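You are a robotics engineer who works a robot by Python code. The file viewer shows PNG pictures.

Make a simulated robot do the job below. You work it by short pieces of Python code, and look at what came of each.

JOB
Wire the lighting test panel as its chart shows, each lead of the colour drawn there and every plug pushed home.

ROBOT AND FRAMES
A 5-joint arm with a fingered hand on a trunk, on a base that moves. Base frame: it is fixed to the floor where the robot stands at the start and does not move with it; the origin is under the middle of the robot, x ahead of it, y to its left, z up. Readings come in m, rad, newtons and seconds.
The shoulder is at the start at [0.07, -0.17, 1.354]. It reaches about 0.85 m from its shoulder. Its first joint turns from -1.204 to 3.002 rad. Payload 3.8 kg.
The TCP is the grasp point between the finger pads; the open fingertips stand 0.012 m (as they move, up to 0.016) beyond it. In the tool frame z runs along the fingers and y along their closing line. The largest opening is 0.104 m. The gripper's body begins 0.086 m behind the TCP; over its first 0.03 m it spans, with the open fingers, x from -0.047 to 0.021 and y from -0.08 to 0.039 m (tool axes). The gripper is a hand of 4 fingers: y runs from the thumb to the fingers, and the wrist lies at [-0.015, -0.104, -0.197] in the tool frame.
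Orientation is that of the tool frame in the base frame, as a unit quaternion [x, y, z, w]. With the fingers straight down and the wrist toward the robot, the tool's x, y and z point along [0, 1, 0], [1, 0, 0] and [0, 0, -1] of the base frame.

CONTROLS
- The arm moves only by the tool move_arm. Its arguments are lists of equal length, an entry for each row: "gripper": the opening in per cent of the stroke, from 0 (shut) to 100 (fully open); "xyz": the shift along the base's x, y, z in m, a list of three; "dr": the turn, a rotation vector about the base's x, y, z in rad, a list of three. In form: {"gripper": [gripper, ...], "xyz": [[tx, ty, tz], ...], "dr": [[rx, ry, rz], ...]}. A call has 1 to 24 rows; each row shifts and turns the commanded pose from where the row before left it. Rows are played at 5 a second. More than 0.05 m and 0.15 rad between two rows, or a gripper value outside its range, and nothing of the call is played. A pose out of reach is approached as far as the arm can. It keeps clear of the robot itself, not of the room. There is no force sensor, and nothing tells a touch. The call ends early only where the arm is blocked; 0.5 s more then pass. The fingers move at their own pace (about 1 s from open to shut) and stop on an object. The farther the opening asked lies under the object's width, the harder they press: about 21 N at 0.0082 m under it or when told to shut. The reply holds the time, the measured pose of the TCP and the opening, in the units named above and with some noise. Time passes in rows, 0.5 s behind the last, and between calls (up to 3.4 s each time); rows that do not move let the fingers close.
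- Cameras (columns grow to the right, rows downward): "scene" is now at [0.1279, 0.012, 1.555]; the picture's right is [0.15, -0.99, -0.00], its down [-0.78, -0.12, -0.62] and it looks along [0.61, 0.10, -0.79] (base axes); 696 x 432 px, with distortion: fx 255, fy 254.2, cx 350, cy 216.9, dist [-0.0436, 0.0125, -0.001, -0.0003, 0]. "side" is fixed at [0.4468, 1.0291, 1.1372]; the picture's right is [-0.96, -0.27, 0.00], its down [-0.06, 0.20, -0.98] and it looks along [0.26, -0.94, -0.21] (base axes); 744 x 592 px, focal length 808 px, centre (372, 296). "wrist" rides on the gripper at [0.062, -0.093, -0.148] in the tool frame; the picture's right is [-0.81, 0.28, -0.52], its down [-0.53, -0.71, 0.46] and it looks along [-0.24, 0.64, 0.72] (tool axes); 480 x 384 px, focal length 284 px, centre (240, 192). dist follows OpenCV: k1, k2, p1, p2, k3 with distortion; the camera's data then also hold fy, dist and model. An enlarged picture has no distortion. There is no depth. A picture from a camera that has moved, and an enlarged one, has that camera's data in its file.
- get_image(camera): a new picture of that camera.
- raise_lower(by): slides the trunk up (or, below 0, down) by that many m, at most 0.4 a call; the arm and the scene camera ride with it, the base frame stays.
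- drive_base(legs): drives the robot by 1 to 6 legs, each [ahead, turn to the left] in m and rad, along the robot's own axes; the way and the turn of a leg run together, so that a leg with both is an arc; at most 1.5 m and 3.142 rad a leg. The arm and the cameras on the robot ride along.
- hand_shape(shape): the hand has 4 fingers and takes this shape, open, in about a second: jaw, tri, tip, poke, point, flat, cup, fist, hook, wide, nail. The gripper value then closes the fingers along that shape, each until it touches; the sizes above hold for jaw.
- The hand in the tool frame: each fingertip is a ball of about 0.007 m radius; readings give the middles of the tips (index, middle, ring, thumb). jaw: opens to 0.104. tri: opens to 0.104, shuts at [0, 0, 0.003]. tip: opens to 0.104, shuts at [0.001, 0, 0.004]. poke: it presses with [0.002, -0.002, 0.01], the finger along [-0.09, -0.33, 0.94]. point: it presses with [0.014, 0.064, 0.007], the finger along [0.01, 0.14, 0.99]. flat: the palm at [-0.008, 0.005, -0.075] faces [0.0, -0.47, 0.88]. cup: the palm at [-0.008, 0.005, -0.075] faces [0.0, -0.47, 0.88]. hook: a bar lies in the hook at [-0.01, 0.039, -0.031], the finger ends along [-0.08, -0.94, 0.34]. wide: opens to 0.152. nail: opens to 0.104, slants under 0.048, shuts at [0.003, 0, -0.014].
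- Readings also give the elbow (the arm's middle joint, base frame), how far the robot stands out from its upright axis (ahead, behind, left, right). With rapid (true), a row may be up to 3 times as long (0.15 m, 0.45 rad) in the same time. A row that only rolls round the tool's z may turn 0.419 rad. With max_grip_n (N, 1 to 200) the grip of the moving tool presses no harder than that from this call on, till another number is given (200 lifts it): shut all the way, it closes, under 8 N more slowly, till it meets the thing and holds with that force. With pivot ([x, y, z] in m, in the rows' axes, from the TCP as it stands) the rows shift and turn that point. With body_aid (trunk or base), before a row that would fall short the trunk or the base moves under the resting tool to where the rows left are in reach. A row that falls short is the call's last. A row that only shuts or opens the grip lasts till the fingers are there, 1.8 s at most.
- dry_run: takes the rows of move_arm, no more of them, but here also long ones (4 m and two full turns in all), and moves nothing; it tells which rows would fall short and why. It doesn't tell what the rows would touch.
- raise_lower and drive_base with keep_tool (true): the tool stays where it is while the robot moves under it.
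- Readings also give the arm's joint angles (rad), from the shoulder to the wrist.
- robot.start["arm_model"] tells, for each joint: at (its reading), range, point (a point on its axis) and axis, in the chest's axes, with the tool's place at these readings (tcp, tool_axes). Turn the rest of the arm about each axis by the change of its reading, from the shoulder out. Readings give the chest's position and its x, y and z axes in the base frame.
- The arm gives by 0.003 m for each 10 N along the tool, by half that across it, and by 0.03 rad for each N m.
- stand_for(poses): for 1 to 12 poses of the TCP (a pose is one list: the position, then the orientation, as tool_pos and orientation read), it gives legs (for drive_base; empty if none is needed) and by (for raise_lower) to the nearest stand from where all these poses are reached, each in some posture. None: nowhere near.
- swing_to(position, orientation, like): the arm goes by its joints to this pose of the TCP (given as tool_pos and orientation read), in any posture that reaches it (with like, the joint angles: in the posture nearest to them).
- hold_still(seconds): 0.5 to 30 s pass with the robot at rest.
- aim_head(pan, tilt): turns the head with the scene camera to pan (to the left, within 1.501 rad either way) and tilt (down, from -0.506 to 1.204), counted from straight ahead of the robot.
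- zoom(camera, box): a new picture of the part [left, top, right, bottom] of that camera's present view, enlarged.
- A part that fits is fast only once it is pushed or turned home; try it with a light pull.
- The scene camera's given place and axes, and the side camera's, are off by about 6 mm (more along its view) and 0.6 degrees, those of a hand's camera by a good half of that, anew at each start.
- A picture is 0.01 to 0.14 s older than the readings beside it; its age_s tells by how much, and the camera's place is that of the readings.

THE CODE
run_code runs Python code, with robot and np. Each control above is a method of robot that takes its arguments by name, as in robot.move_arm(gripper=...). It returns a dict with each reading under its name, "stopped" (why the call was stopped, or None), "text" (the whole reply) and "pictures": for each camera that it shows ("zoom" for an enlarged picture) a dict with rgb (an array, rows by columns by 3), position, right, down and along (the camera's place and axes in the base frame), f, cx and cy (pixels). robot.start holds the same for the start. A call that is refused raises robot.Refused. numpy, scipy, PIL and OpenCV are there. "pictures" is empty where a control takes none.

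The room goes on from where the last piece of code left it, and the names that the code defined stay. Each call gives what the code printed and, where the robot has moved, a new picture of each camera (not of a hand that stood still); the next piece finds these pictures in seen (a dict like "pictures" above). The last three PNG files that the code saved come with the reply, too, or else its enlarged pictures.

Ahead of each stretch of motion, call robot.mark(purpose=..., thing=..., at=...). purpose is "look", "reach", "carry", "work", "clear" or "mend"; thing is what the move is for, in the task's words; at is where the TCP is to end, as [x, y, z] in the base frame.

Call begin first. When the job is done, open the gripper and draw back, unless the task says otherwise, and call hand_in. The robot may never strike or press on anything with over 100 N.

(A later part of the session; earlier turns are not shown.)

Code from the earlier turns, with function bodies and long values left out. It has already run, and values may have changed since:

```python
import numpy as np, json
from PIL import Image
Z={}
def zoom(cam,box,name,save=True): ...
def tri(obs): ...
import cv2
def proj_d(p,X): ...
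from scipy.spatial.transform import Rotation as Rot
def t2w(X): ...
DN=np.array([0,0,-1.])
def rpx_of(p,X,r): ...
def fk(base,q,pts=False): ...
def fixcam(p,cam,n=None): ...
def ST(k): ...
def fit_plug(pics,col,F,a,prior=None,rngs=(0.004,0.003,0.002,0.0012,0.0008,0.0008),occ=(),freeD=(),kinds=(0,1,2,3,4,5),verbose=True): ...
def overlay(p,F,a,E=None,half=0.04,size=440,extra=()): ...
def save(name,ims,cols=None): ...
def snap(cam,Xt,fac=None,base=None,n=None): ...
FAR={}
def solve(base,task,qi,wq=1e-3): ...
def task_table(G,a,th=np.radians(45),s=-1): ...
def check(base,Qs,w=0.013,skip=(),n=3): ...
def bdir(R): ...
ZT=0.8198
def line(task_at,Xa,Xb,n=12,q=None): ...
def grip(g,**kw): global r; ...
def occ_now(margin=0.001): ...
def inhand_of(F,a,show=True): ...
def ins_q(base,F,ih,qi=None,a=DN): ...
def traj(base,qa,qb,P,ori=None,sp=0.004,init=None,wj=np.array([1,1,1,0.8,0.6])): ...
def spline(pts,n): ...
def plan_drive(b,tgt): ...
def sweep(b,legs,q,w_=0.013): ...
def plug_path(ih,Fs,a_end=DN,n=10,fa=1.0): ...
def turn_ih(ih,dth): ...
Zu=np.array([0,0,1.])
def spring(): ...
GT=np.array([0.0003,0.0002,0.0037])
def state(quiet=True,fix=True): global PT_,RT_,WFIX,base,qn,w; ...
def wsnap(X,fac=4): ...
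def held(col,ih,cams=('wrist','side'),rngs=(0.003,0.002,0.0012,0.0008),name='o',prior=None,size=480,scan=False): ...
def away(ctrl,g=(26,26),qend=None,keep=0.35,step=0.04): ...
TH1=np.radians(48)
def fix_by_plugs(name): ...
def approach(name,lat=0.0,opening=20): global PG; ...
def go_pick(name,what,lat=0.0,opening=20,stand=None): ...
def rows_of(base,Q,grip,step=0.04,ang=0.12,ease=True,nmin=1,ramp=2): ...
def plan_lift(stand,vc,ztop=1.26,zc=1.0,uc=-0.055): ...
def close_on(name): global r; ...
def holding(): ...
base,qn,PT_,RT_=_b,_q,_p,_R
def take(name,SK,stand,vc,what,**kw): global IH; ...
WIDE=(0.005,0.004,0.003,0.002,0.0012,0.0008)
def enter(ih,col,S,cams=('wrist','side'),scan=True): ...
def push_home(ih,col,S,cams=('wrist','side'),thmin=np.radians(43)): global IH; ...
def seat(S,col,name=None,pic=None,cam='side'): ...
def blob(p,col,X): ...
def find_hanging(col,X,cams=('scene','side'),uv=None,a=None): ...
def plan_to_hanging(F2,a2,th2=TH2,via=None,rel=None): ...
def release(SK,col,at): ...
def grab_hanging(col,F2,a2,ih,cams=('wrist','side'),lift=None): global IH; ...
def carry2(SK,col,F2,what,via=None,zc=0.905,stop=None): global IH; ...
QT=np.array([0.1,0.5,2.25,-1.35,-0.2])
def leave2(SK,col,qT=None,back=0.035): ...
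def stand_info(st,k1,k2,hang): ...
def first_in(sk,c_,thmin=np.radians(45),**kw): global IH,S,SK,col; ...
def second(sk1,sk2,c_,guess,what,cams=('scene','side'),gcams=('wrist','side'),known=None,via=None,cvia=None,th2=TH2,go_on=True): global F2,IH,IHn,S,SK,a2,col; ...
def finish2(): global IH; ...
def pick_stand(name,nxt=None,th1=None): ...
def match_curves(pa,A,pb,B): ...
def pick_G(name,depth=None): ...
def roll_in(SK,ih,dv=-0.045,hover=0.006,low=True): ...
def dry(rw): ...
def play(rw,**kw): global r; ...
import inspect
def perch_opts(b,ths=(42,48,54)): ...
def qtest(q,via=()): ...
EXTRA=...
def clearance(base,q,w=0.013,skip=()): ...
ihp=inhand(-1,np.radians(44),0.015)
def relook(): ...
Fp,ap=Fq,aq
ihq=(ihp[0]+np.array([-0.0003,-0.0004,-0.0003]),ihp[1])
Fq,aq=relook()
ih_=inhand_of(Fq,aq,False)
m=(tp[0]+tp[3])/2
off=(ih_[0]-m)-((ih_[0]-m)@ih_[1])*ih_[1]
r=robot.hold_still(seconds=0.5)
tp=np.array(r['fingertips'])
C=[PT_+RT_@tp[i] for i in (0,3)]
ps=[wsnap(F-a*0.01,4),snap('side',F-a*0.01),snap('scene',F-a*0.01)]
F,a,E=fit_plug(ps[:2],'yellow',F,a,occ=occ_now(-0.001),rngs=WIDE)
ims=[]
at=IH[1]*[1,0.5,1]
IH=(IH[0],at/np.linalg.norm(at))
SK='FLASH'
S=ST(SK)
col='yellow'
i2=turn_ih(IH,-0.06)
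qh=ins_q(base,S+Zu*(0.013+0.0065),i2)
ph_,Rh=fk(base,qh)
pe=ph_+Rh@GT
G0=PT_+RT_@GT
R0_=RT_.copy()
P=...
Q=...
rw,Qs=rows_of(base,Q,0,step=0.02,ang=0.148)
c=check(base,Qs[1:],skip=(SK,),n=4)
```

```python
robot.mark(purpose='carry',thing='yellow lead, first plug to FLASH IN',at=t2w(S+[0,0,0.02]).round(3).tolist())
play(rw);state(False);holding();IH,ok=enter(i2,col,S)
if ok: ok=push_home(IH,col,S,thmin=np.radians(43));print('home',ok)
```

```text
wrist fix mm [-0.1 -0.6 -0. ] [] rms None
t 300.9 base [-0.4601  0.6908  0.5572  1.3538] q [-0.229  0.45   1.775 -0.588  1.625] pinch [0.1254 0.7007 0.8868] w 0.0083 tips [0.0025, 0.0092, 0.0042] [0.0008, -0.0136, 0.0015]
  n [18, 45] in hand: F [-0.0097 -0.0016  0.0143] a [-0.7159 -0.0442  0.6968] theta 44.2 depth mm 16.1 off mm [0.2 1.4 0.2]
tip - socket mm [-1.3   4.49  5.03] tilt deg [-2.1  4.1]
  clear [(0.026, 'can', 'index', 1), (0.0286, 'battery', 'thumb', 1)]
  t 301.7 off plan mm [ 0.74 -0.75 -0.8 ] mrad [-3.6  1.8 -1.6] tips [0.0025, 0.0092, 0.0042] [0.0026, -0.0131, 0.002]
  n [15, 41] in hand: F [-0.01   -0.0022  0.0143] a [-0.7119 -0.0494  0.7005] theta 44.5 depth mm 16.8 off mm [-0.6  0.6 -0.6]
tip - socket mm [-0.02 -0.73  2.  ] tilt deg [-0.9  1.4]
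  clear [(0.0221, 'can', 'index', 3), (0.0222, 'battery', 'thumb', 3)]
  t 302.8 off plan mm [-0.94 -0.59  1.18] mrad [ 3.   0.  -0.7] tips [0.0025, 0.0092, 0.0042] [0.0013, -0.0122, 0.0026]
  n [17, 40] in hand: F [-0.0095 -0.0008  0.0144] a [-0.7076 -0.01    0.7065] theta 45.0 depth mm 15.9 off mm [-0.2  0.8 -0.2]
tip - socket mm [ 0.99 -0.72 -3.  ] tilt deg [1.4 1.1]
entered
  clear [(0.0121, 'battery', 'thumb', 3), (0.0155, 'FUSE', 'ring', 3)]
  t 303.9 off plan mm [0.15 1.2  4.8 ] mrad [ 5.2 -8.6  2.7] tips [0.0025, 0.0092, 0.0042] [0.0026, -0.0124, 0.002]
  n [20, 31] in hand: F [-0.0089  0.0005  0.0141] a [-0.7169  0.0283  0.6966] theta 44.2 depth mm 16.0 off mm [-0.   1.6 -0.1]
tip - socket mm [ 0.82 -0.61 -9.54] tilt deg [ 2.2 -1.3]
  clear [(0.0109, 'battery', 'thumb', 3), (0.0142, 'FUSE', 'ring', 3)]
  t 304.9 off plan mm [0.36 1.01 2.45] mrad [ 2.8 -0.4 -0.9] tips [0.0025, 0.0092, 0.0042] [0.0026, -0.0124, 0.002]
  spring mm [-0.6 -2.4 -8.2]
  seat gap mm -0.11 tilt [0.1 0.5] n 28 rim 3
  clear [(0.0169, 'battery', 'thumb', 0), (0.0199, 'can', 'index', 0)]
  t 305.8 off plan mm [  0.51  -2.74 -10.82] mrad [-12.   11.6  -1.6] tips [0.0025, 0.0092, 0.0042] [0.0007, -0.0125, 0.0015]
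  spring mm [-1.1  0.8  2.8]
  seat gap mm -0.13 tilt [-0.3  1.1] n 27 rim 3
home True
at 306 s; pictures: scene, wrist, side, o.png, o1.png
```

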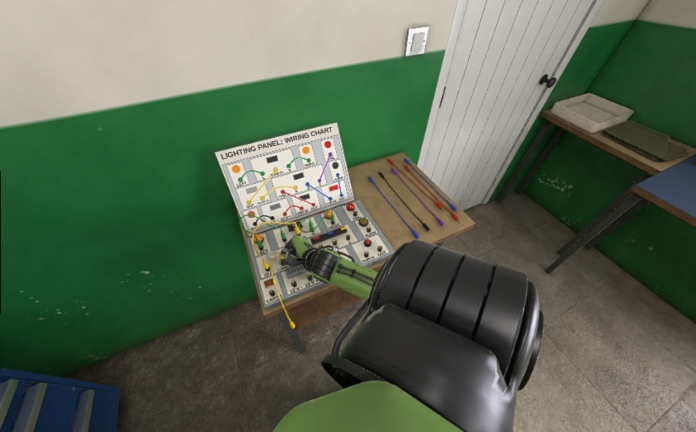

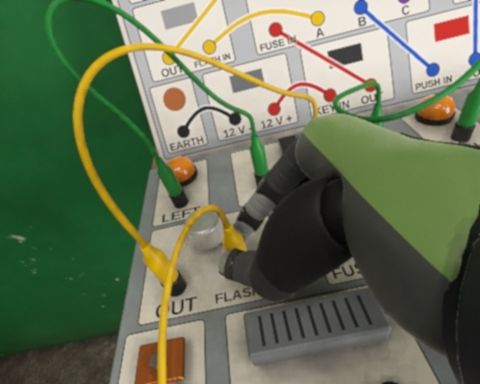

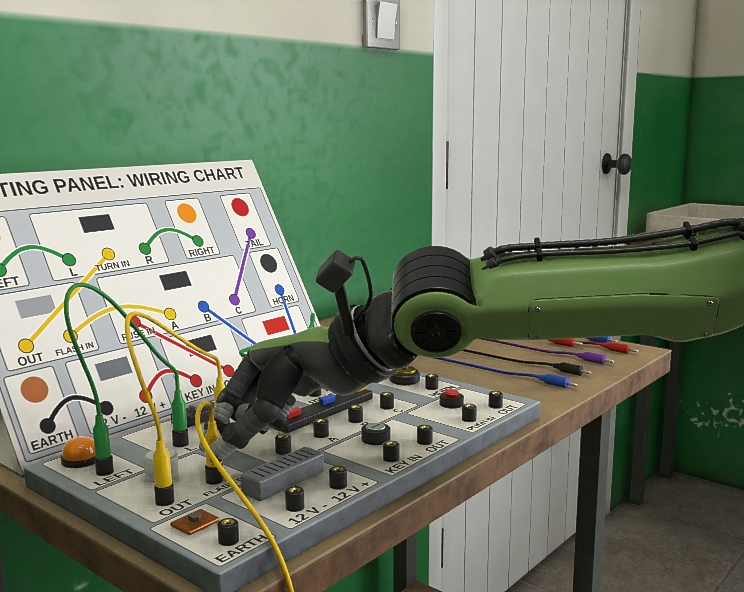

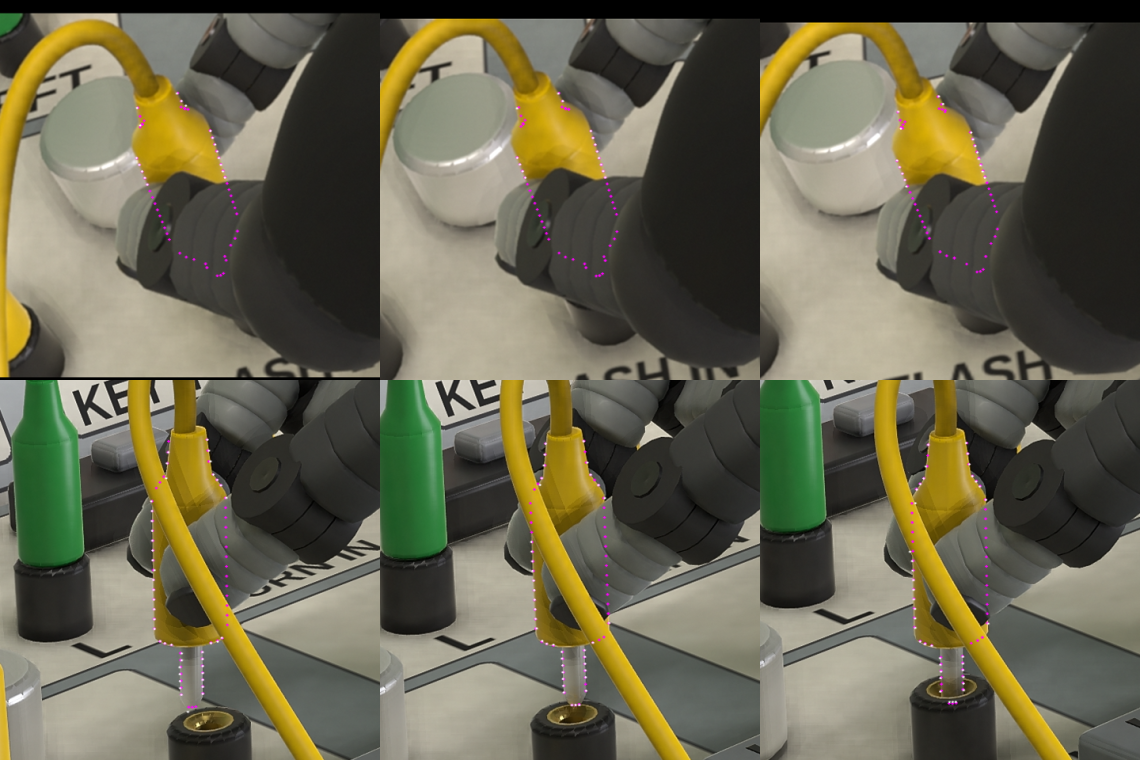

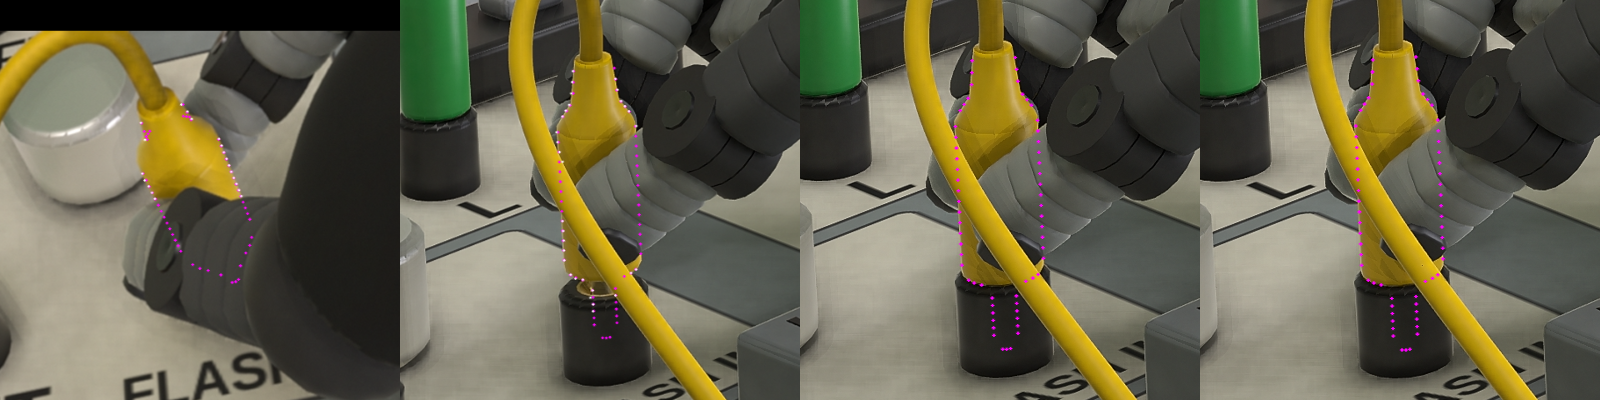

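```python
zoom('scene',[350,145,490,250],'a1');zoom('side',[325,280,655,410],'a2')
for n in ('red1','red2'):
    st,qg=pick_stand(n,np.array([-0.385,0.29,1.152,1.354]));G,a=pick_G(n)
    qg=solve(st,task_table(G,a,TH1),qg);print(n,st.round(3),qg.round(2),clearance(st,qg,0.020,skip=(n,))[:4])
```

```text
red1 [-0.32   0.013  1.257  1.353] [-0.35  0.94  0.85  0.32  0.04] [(0.0009, 'table', 'thumb'), (0.0117, 'pur', 'index'), (0.0185, 'red2', 'thumb'), (0.0257, 'blu2', 'thumb')]
red2 [-0.4   -0.042  1.257  1.353] [-0.3   0.93  0.87  0.2   0.06] [(0.0009, 'table', 'thumb'), (0.0118, 'blu2', 'thumb'), (0.0264, 'pur', 'index'), (0.0474, 'red1', 'index')]
at 306 s; pictures: a1.png, a2.png
```

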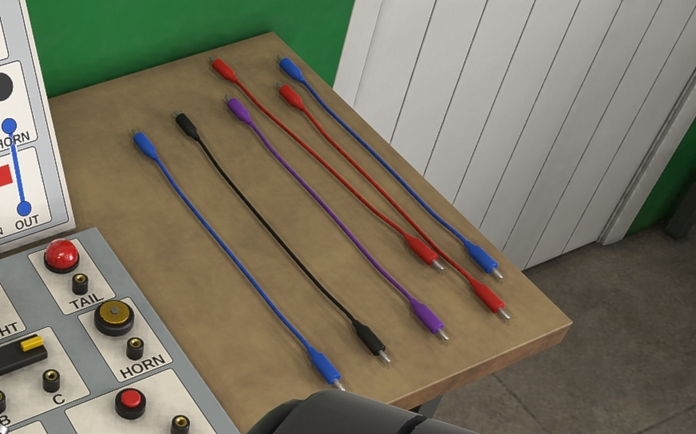

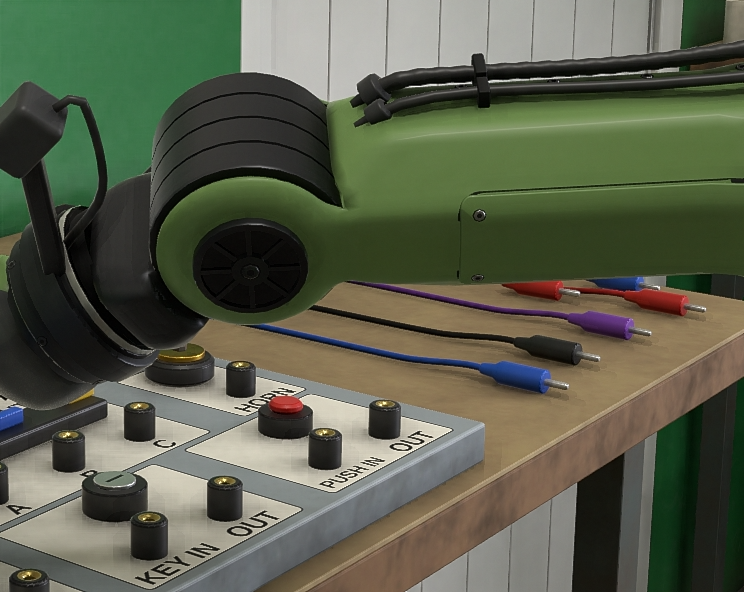

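```python
pT=fk(base,QT);print(pT[0].round(3))
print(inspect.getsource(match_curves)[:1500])
stR,qgR=pick_stand('red1',np.array([-0.41,0.36,1.0,1.354]));print(stR)
for q in (QT,np.array([0.0,0.6,2.1,-1.2,0.0]),np.array([-0.1,0.7,2.0,-1.0,0.0])):
    print(q,fk(base,q)[0].round(3),fk(stR,q)[0].round(3));o=sweep(base,plan_drive(base,stR),q,0.027)
```

```text
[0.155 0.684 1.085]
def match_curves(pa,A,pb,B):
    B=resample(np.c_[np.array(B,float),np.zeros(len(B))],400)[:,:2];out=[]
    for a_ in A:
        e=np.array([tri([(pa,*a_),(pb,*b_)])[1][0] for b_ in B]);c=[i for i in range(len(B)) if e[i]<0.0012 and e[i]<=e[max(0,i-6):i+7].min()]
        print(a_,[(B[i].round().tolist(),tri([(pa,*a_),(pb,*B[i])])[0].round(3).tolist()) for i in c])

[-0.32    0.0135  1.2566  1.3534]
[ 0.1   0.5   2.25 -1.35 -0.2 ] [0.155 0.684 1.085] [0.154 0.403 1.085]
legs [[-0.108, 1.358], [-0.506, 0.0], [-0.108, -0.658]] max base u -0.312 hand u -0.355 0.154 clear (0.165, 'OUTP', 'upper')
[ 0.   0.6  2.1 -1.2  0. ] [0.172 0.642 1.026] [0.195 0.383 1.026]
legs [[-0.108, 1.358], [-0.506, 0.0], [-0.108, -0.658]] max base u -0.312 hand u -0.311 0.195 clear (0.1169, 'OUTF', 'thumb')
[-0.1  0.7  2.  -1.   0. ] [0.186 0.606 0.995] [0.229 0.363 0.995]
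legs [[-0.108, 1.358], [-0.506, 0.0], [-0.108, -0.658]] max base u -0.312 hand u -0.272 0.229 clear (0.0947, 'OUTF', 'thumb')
at 306 s; pictures: none, as the robot has not moved
```

```python
qT=np.array([-0.03,0.5,2.33,-1.33,-0.2]);pT=fk(base,qT);pT=pT[0]+pT[1]@GT;print(pT)
release('FLASH','yellow',pT);G0=PT_+RT_@GT;bh=np.array([RT_[0,2],RT_[1,2],0]);bh/=np.linalg.norm(bh)
rw,Qs=away([G0-bh*0.03+Zu*0.018,G0-bh*0.055+Zu*0.07+[-0.012,0,0],[0.09,0.65,1.01],pT],qend=qT,keep=0.3);play(rw);state(False)
save('o1',[seat(ST('FLASH'),'yellow')])
zoom('side',[130,270,430,510],'o2');zoom('scene',[235,190,375,340],'o3')
```

```text
[0.1183 0.6785 1.0566]
17 [(0.0046, 'FLASH', 'thumb', 0), (0.015, 'battery', 'thumb', 0), (0.0197, 'can', 'index', 0)]
t 310.8 base [-0.4603  0.6906  0.5573  1.3544] q [-0.024  0.497  2.328 -1.333 -0.202] pinch [0.1182 0.6786 1.0584] w 0.0264 tips [0.0011, 0.0214, 0.0041] [0.0001, -0.0208, 0.0029]
  seat gap mm 0.01 tilt [0.9 0.3] n 39 rim 3
at 311 s; pictures: scene, wrist, side, o1.png, o2.png, o3.png
```

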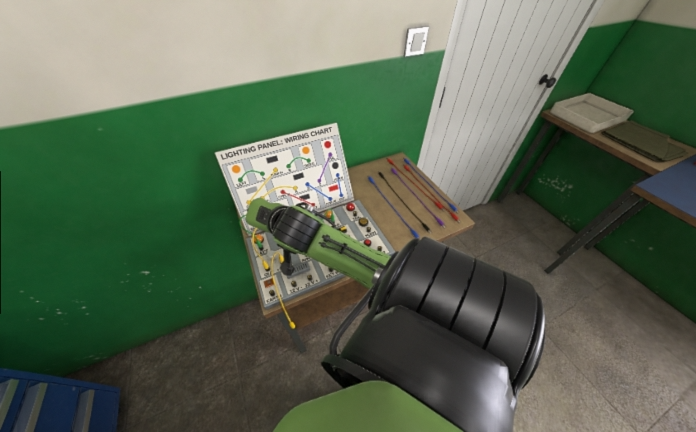

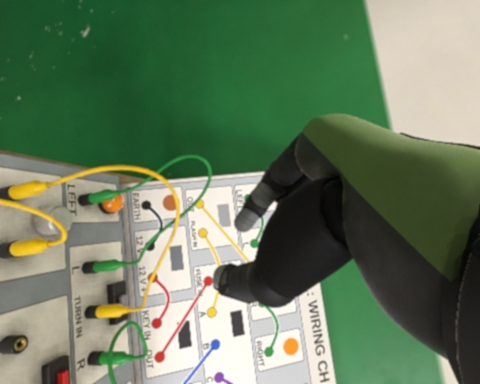

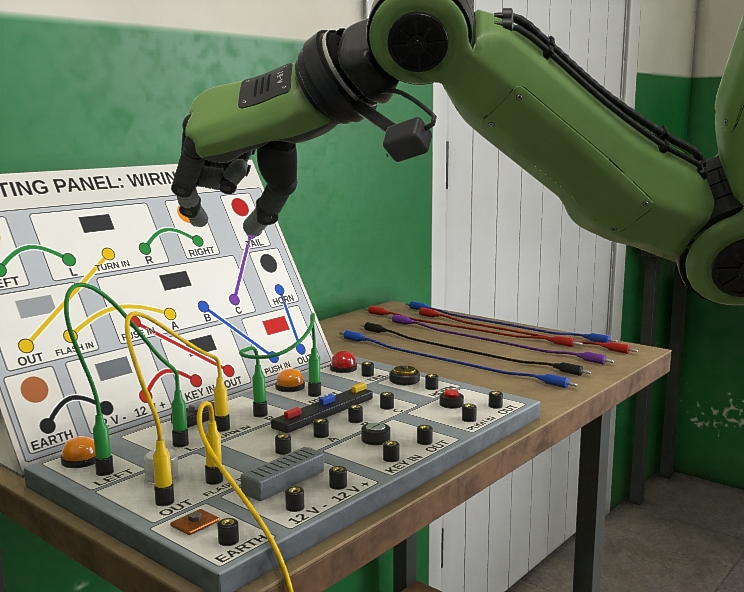

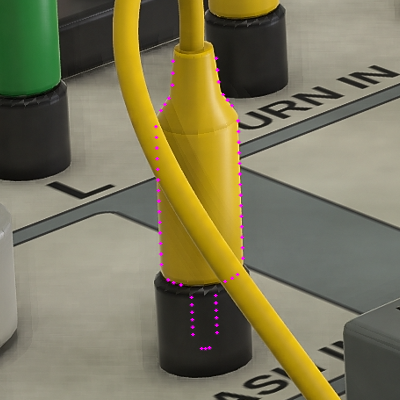

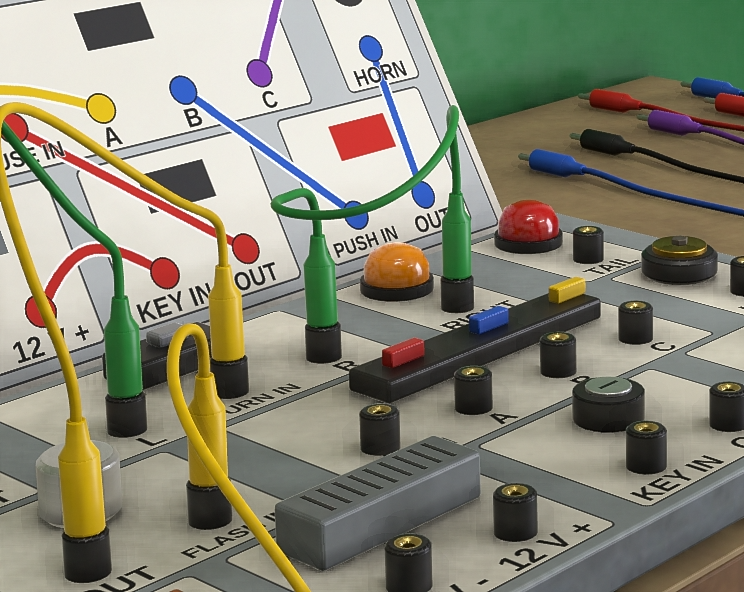

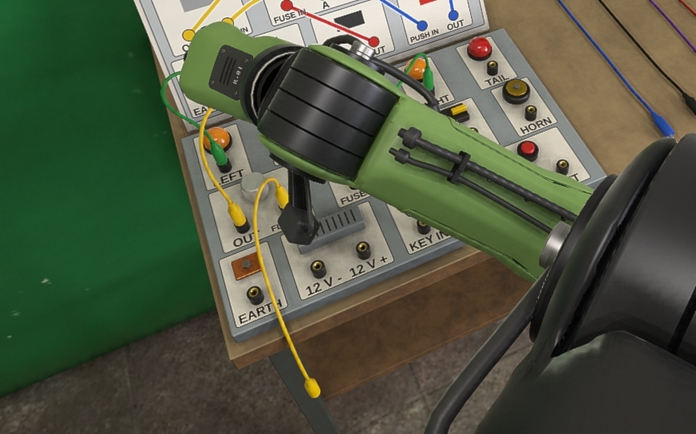

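```python
py1=snap('scene',np.array([-0.012,0.725,0.73]));print(blob(py1,'yellow',np.array([-0.012,0.725,0.73])))
pw=fixcam(robot.zoom(camera='wrist',box=[60,284,185,384])['pictures']['zoom'],'wrist');Image.fromarray(pw['rgb']).save('a1.png')
pside=fixcam(Z['o2'],'side')
for st in ([-0.385,0.29,66],[-0.40,0.36,58],[-0.42,0.42,50],[-0.44,0.48,44],[-0.385,0.36,66],[-0.385,0.42,58],[-0.40,0.50,50]):
    st=np.array([st[0],st[1],np.radians(st[2]),base[3]]);stand_info(st,'FUSE','A',[-0.012,0.725,0.715])
```

```text
[339.7977 257.5739]
[-0.385  0.29   1.152  1.354] 
    FUSE b98 q[-0.2  0.5  1.7 -0.7  1.6] (0.014, 'fuses', 'ring') see-9/18 
    hang b22 q[ 0.1 -0.   1.1 -0.2 -1.1] (0.0126, 'table', 'ring') see-10/2 
    A b9 q[-0.3  0.5  1.8 -0.6 -0.5] (0.0182, 'fuses', 'thumb') see-6/15
[-0.4    0.36   1.012  1.354] 
    FUSE b92 q[-0.2  0.4  1.8 -0.7  1.5] (0.014, 'fuses', 'ring') see-8/18 
    hang b15 q[-0.  -0.1  1.2 -0.2 -1.2] (0.0131, 'table', 'ring') see-6/3 
    A b2 q[-0.3  0.4  1.9 -0.6 -0.6] (0.0196, 'fuses', 'thumb') see-4/16
[-0.42   0.42   0.873  1.354] 
    FUSE b86 q[-0.2  0.4  1.8 -0.7  1.5] (0.014, 'fuses', 'ring') see-11/17 
    hang b8 q[-0.1 -0.1  1.2 -0.2 -1.2] (0.0114, 'table', 'ring') see-3/2 
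    A b-5 q[-0.3  0.4  1.9 -0.7 -0.6] (0.0192, 'fuses', 'index') see-6/17
[-0.44   0.48   0.768  1.354] 
    FUSE b79 q[-0.2  0.4  1.8 -0.7  1.5] (0.015, 'fuses', 'ring') see-11/16 
    hang b2 q[-0.1 -0.1  1.3 -0.2 -1.2] (0.0084, 'table', 'ring') see-2/1 
    A b-12 q[-0.2  0.4  1.9 -0.7 -0.6] (0.018, 'fuses', 'index') see-7/18
[-0.385  0.36   1.152  1.354] 
    FUSE b101 q[-0.4  0.7  1.8 -0.5  1.8] (0.014, 'fuses', 'ring') see-7/19 
    hang b20 q[-0.1 -0.   1.3 -0.2 -1. ] (0.0128, 'table', 'ring') see-9/2 
    A b16 q[-0.5  0.7  1.9 -0.4 -0.3] (0.0168, 'fuses', 'thumb') see2/14
[-0.385  0.42   1.012  1.354] 
    FUSE b95 q[-0.4  0.6  1.8 -0.6  1.7] (0.014, 'fuses', 'ring') see-7/18 
    hang b14 q[-0.2 -0.1  1.4 -0.2 -1.1] (0.0132, 'table', 'ring') see-3/3 
    A b8 q[-0.5  0.6  2.  -0.5 -0.4] (0.0184, 'fuses', 'thumb') see0/15
[-0.4    0.5    0.873  1.354] 
    FUSE b89 q[-0.4  0.6  1.9 -0.5  1.7] (0.014, 'fuses', 'ring') see-7/17 
    hang b6 q[-0.3 -0.1  1.4 -0.2 -1.1] (0.0101, 'table', 'ring') see-0/1 
    A b1 q[-0.5  0.6  2.  -0.5 -0.4] (0.0198, 'fuses', 'thumb') see1/16
at 311 s; pictures: a1.png
```

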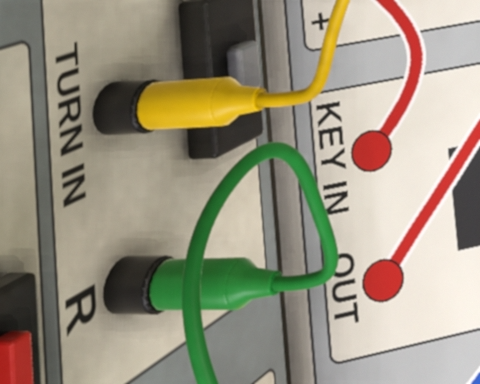

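```python
match_curves(pw,[(328,260),(312,190),(280,152),(235,180),(200,240),(192,310),(203,375)],pside,[(317,230),(314,202),(298,194),(280,199),(278,208),(300,213),(340,212),(385,197),(425,170),(447,140),(453,110),(458,150),(459,190)])
```

```text
(328, 260) [([304.0, 197.0], [0.214, 0.574, 0.91]), ([294.0, 212.0], [0.227, 0.569, 0.9])]
(312, 190) [([279.0, 202.0], [0.203, 0.597, 0.915])]
(280, 152) [([285.0, 198.0], [0.179, 0.615, 0.925]), ([278.0, 207.0], [0.185, 0.613, 0.92])]
(235, 180) [([314.0, 205.0], [0.163, 0.614, 0.925]), ([309.0, 213.0], [0.168, 0.612, 0.921])]
(200, 240) [([352.0, 208.0], [0.152, 0.605, 0.924])]
(192, 310) [([387.0, 196.0], [0.145, 0.594, 0.928])]
(203, 375) [([414.0, 177.0], [0.14, 0.583, 0.933]), ([453.0, 110.0], [0.099, 0.604, 0.97])]
at 311 s; pictures: none, as the robot has not moved
```

```python
STAND=np.array([-0.385,0.30,np.radians(66),base[3]])
st=pick_stand('red1',STAND);print(st)
go_pick('red1','red lead for FUSE IN to key OUT',stand=st)
```

```text
(array([-0.32  ,  0.0153,  1.2566,  1.3544]), array([-0.3514,  0.9424,  0.8385,  0.3259,  0.0423]))
legs [[-0.108, 1.36], [-0.505, 0.0], [-0.108, -0.661]] max base u -0.312 hand u -0.362 0.128 clear (0.1591, 'OUTF', 'thumb')
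  landed [-0.3154  0.018   1.2621  1.3534] wanted [-0.32    0.0153  1.2566  1.3544] None
  theta 46.4 yaw -0.006 tilt -0.001
  18 [(0.0132, 'red1', 'index', 17), (0.0209, 'table', 'index', 17), (0.029, 'pur', 'index', 17)]
hand is off its reading by [0.5 1.2 0.4] mm [-0.2  0.4 -1.4] mrad; rms mm 0.14 [36, 36, 33, 44, 27]
t 324.3 base [-0.3152  0.0163  1.2633  1.3537] q [-0.393  0.963  0.853  0.34   0.086] pinch [0.4481 0.094  0.8292] w 0.0192 tips [0.0002, 0.0183, 0.0037] [-0.0003, -0.0177, 0.0027]
hand is off its reading by [0.  1.7 0.3] mm [ 0.   0.8 -1. ] mrad; rms mm 0.16 [31, 39, 38, 36, 32]
  pinch - aim mm [ 1.1 -1.9  1. ]
at 324 s; pictures: scene, wrist, side, o.png
```

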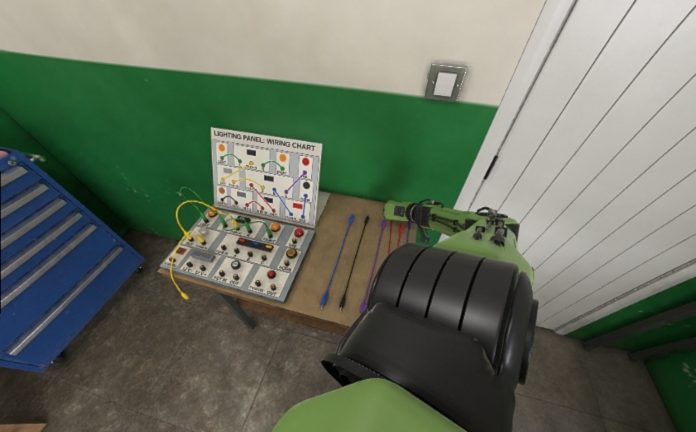

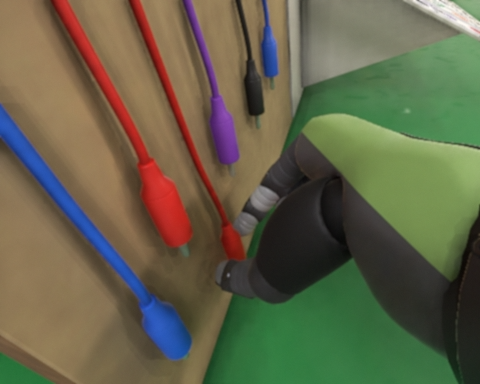

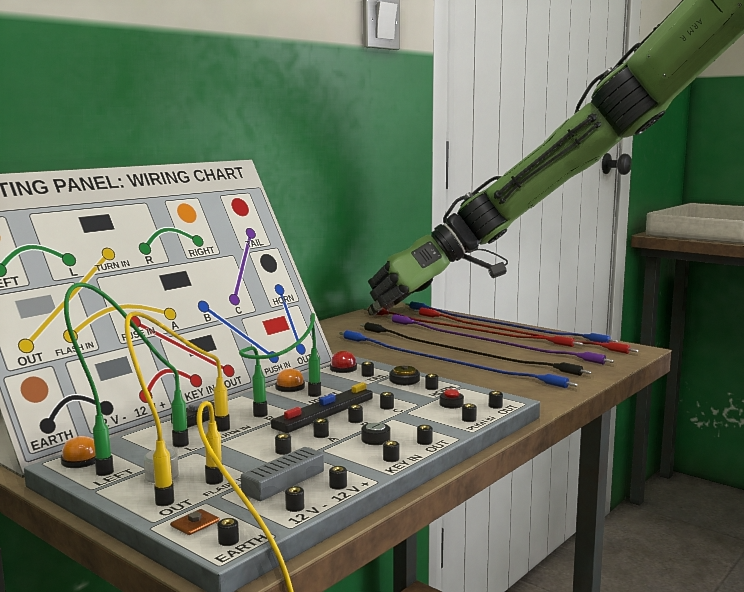

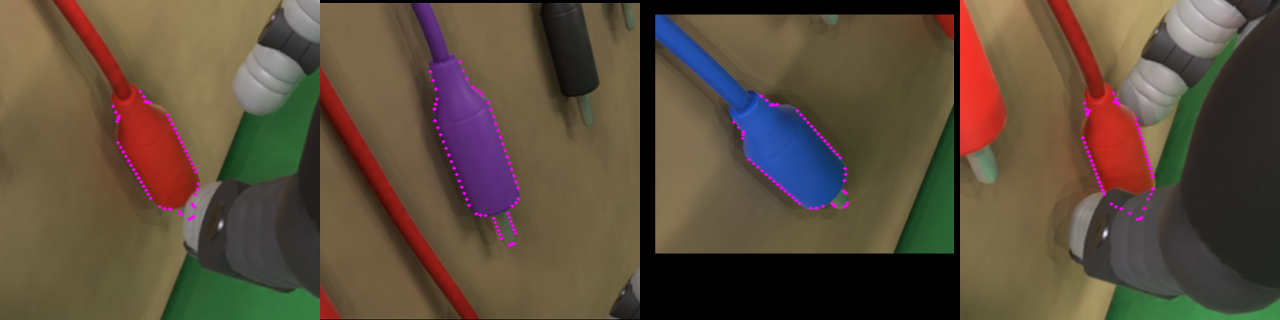

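```python
py2=snap('scene',np.array([-0.012,0.725,0.73]))
X0=np.array([-0.012,0.725,0.73]);uv=[blob(p,'yellow',X0) for p in (py1,py2)];Xy,e=tri([(py1,*uv[0]),(py2,*uv[1])]);print('yellow blob',Xy,e)
best=None
for t in (-0.35,-0.15,0.05):
    a0=np.array([t,0,-1.]);a0/=np.linalg.norm(a0);F_,a_,E=fit_plug([py1,py2],'yellow',Xy+a0*0.015,a0,rngs=WIDE,verbose=False);n=sum(len(e) for e in E)
    if best is None or n>best[0]: best=(n,F_,a_,E)
HY=(best[1],best[2]);print('yellow hanging',HY,best[0]);save('o3',[overlay(p,*HY,e) for p,e in zip((py1,py2),best[3])])
ZLOW=0.0068
def close_on(name):
    """tips down till the nails stand on the table, then shut"""
    global r
    G,a=pick_G(name);G[2]=ZT+ZLOW;g=r['width']/0.104*100
    Q=line(lambda X:task_table(X,a,TH1),PT_+RT_@GT,G,n=2);rw,Qs=rows_of(base,Q,20/104*100,step=0.01,nmin=1)
    rw={'gripper':[rw['gripper'][0],0.],'xyz':[np.sum(rw['xyz'],0).tolist(),[0,0,0]],'dr':[np.sum(rw['dr'],0).tolist(),[0,0,0]]};play(rw);state()
    tp=np.array(r['fingertips']);F,a=FAR[name]
    try: fix_by_plugs(name)
    except Exception as e: print('no fix',e)
    print('  closed: width',r['width'],'tips',tp[0],tp[3],'pinch-aim',((PT_+RT_@GT-G)*1e3).round(1));spring()
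    return RT_.T@(F-PT_),RT_.T@a
IH=close_on('red1');holding();inhand_of(*FAR['red1'])
IH=held('red',IH)
```

```text
yellow blob [-0.0248  0.7389  0.7122] [np.float64(0.00026112701993416635), np.float64(0.00026112701993409365)]
yellow hanging (array([-0.0249,  0.7392,  0.6961]), array([-0.0464, -0.0141, -0.9988])) 82
hand is off its reading by [0.9 1.2 1.7] mm [ 0.2  0.4 -0.7] mrad; rms mm 0.16 [4, 39, 37, 38, 29]
  closed: width 0.0003 tips [0.0005 0.0119 0.0066] [-0.0005 -0.0122  0.0042] pinch-aim [-0.6  3.1  2.2]
  spring mm [ 0.2 -4.1 -2.2]
in hand: F [-0.0094 -0.003   0.0178] a [-0.6849 -0.0067  0.7286] theta 46.8 depth mm 15.5 off mm [ 1.2 -2.8  1.1]
  n [20, 32] in hand: F [-0.0101  0.0009  0.0186] a [-0.6828 -0.0031  0.7306] theta 46.9 depth mm 16.5 off mm [1.2 1.1 1.1]
at 325 s; pictures: scene, wrist, side, o3.png, o.png
```

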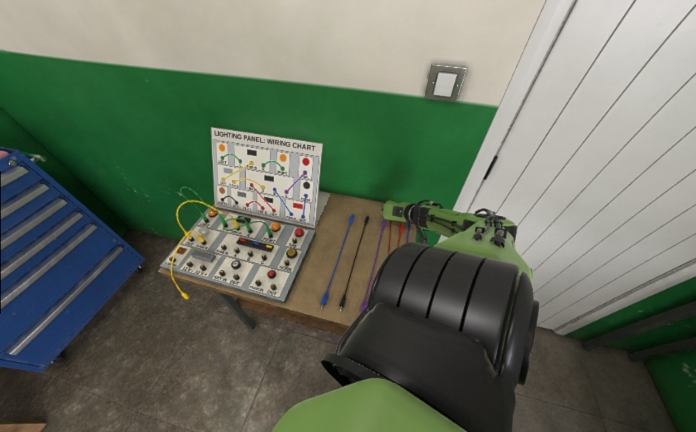

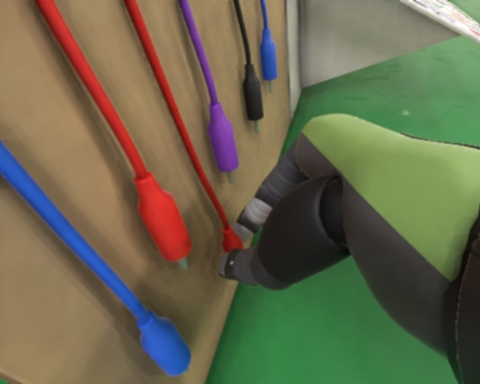

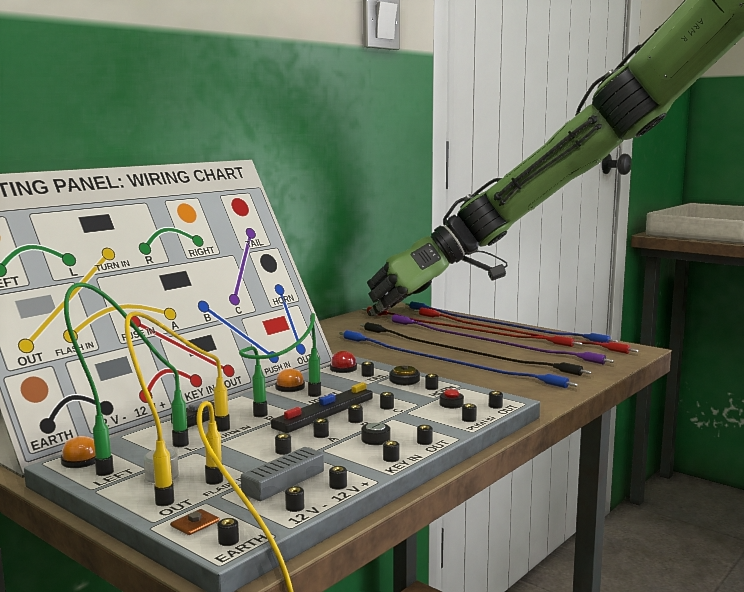

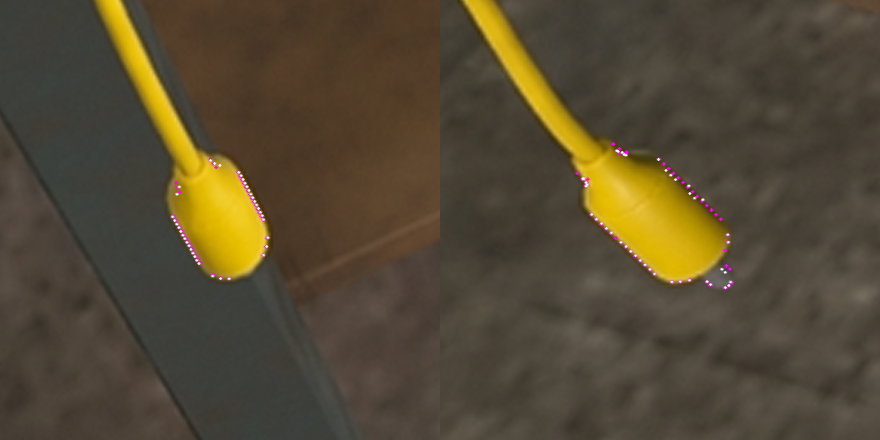

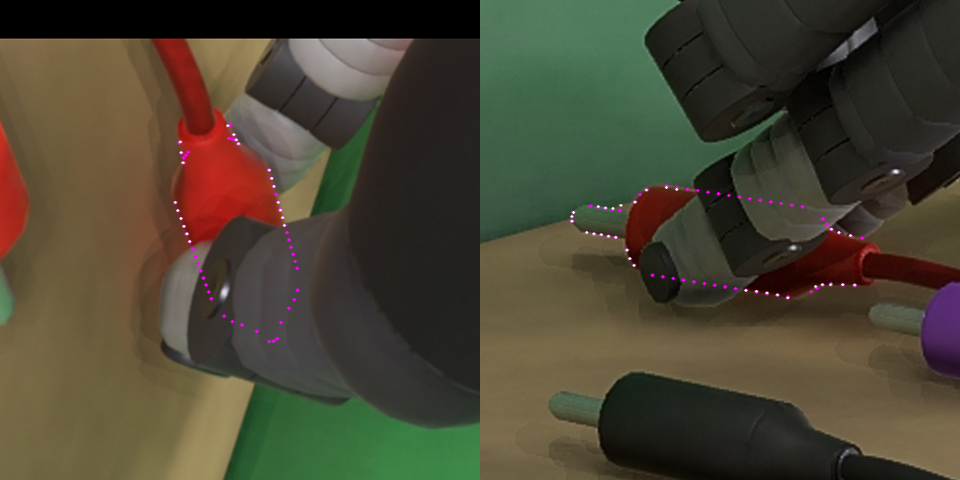

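```python
robot.mark(purpose='carry',thing='red lead, first plug to FUSE IN',at=t2w(ST('FUSE')+[0,0,0.02]).round(3).tolist())
G,a=pick_G('red1');G0=PT_+RT_@GT
Q=line(lambda X:task_table(X,a,TH1),G0,G0+[-0.001,0.002,0.014],n=4);rw,Qs=rows_of(base,Q,0,step=0.008,nmin=2);play(rw);state(False);holding()
IH=held('red',(IH[0]+[0,0,-0.0015],IH[1]),rngs=WIDE)
```

```text
t 326.2 base [-0.3154  0.0173  1.2628  1.3533] q [-0.449  1.009  0.937  0.279  0.162] pinch [0.446  0.099  0.8394] w 0.0036 tips [0.0008, 0.011, 0.0044] [-0.0002, -0.0108, 0.0029]
  n [17, 35] in hand: F [-0.0107  0.      0.0181] a [-0.6822  0.004   0.7311] theta 47.0 depth mm 18.0 off mm [ 1.3 -0.1  1.3]
at 326 s; pictures: scene, wrist, side, o.png
```

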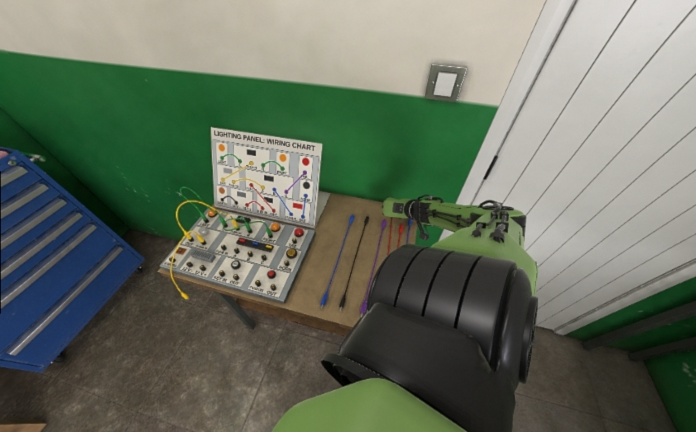

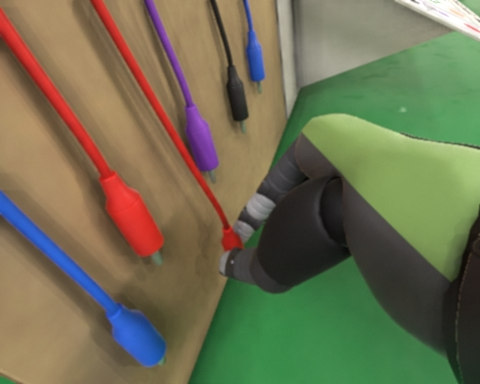

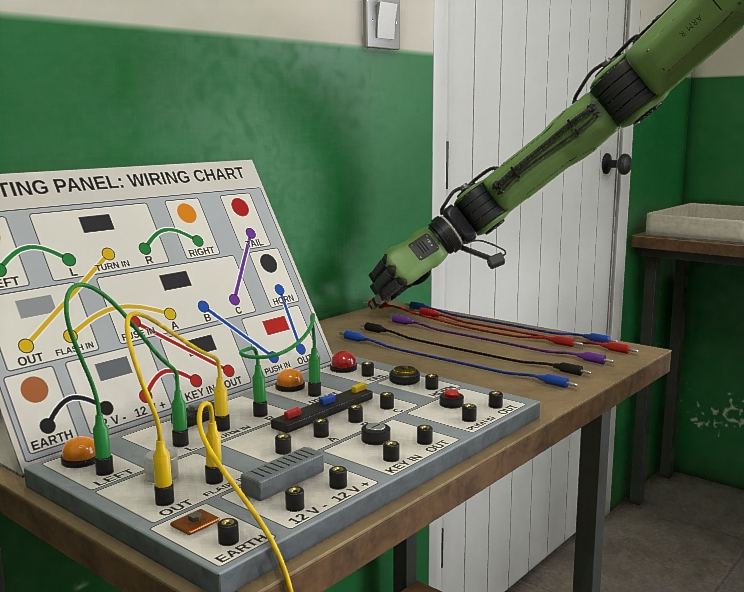

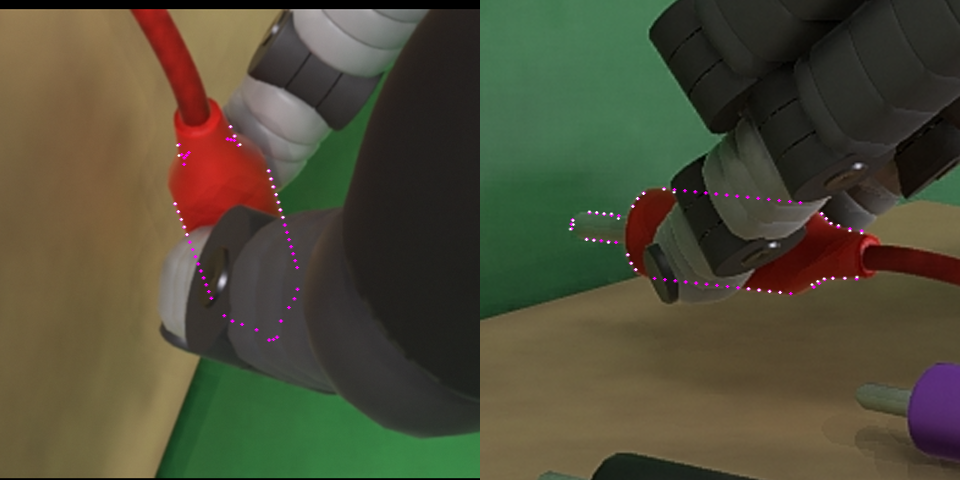

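```python
del FAR['red1']
for zt in (1.26,1.30):
    A,B,Q=plan_lift(STAND,0.61,ztop=zt)
    for q in Q[::8]:
        p,R=fk(base,q);print((p+R@GT).round(3),q.round(2))
print(fk(base,Q[-1])[0]);o=sweep(base,plan_drive(base,STAND),Q[-1]);print([x[1].round(3).tolist() for x in o])
```

```text
lift rows 15 22 qc [-0.27 -0.07  2.46 -1.24 -1.01] [(0.044, 'table', 'index', 0), (0.0469, 'pur', 'index', 0), (0.0598, 'red2', 'thumb', 0)] q range [-0.77 -0.09  0.94 -1.89 -1.08] [0.5  1.52 2.46 0.28 0.78]
[0.446 0.099 0.839] [-0.45  1.01  0.94  0.28  0.16]
[0.433 0.107 0.921] [-0.75  1.35  1.53 -0.65  0.67]
[0.414 0.099 1.018] [-0.75  1.46  1.82 -1.36  0.77]
[0.397 0.096 1.11 ] [-0.63  1.5   1.94 -1.76  0.55]
[0.386 0.13  1.189] [-0.43  1.52  2.03 -1.89  0.23]
[0.356 0.193 1.244] [-0.13  1.44  2.19 -1.87 -0.02]
[0.317 0.271 1.257] [ 0.14  1.19  2.29 -1.74 -0.25]
[0.269 0.349 1.262] [ 0.33  0.89  2.32 -1.62 -0.51]
[0.203 0.413 1.266] [ 0.45  0.58  2.35 -1.59 -0.78]
[0.127 0.463 1.254] [ 0.5   0.29  2.37 -1.59 -0.97]
[0.056 0.487 1.204] [ 0.44  0.05  2.36 -1.6  -1.07]
[0.01  0.472 1.128] [ 0.28 -0.07  2.36 -1.61 -1.08]
[-0.012  0.423  1.053] [ 0.04 -0.09  2.4  -1.52 -1.05]
lift rows 16 24 qc [-0.27 -0.07  2.46 -1.24 -1.01] [(0.043, 'table', 'index', 0), (0.0462, 'pur', 'index', 0), (0.0591, 'red2', 'thumb', 0)] q range [-0.77 -0.14  0.94 -1.9  -1.38] [0.29 1.56 2.46 0.28 0.77]
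[0.446 0.099 0.839] [-0.45  1.01  0.94  0.28  0.16]
[0.431 0.107 0.927] [-0.75  1.36  1.56 -0.71  0.68]
[0.413 0.098 1.029] [-0.74  1.47  1.83 -1.41  0.75]
[0.399 0.094 1.126] [-0.62  1.52  1.94 -1.8   0.49]
[0.396 0.128 1.211] [-0.42  1.55  2.   -1.9   0.13]
[0.365 0.189 1.28 ] [-0.14  1.52  2.17 -1.88 -0.1 ]
[0.321 0.265 1.298] [ 0.1   1.34  2.33 -1.71 -0.29]
[0.272 0.35  1.301] [ 0.23  1.07  2.37 -1.46 -0.56]
[0.204 0.424 1.306] [ 0.29  0.77  2.38 -1.19 -0.9 ]
[0.121 0.473 1.291] [ 0.25  0.39  2.38 -0.94 -1.2 ]
[0.054 0.489 1.228] [ 0.13  0.03  2.37 -0.84 -1.36]
[0.015 0.472 1.142] [-0.04 -0.13  2.37 -0.85 -1.35]
[-0.008  0.423  1.06 ] [-0.2  -0.14  2.41 -0.97 -1.22]
[-0.0235  0.3608  1.0019]
legs [[0.045, 0.654], [0.208, 0.0], [0.045, -0.765]] max base u -0.312 hand u -0.364 -0.057 clear (0.1581, 'OUTP', 'thumb')
[[-0.061, 0.398, 1.002], [-0.102, 0.43, 1.002], [-0.146, 0.458, 1.002], [-0.193, 0.481, 1.002], [-0.242, 0.499, 1.002], [-0.293, 0.511, 1.002], [-0.305, 0.544, 1.002], [-0.317, 0.576, 1.002], [-0.329, 0.609, 1.002], [-0.34, 0.642, 1.002], [-0.352, 0.674, 1.002], [-0.364, 0.707, 1.002], [-0.309, 0.707, 1.002], [-0.254, 0.701, 1.002], [-0.201, 0.688, 1.002], [-0.15, 0.668, 1.002], [-0.101, 0.641, 1.002], [-0.057, 0.609, 1.002]]
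at 326 s; pictures: none, as the robot has not moved
```

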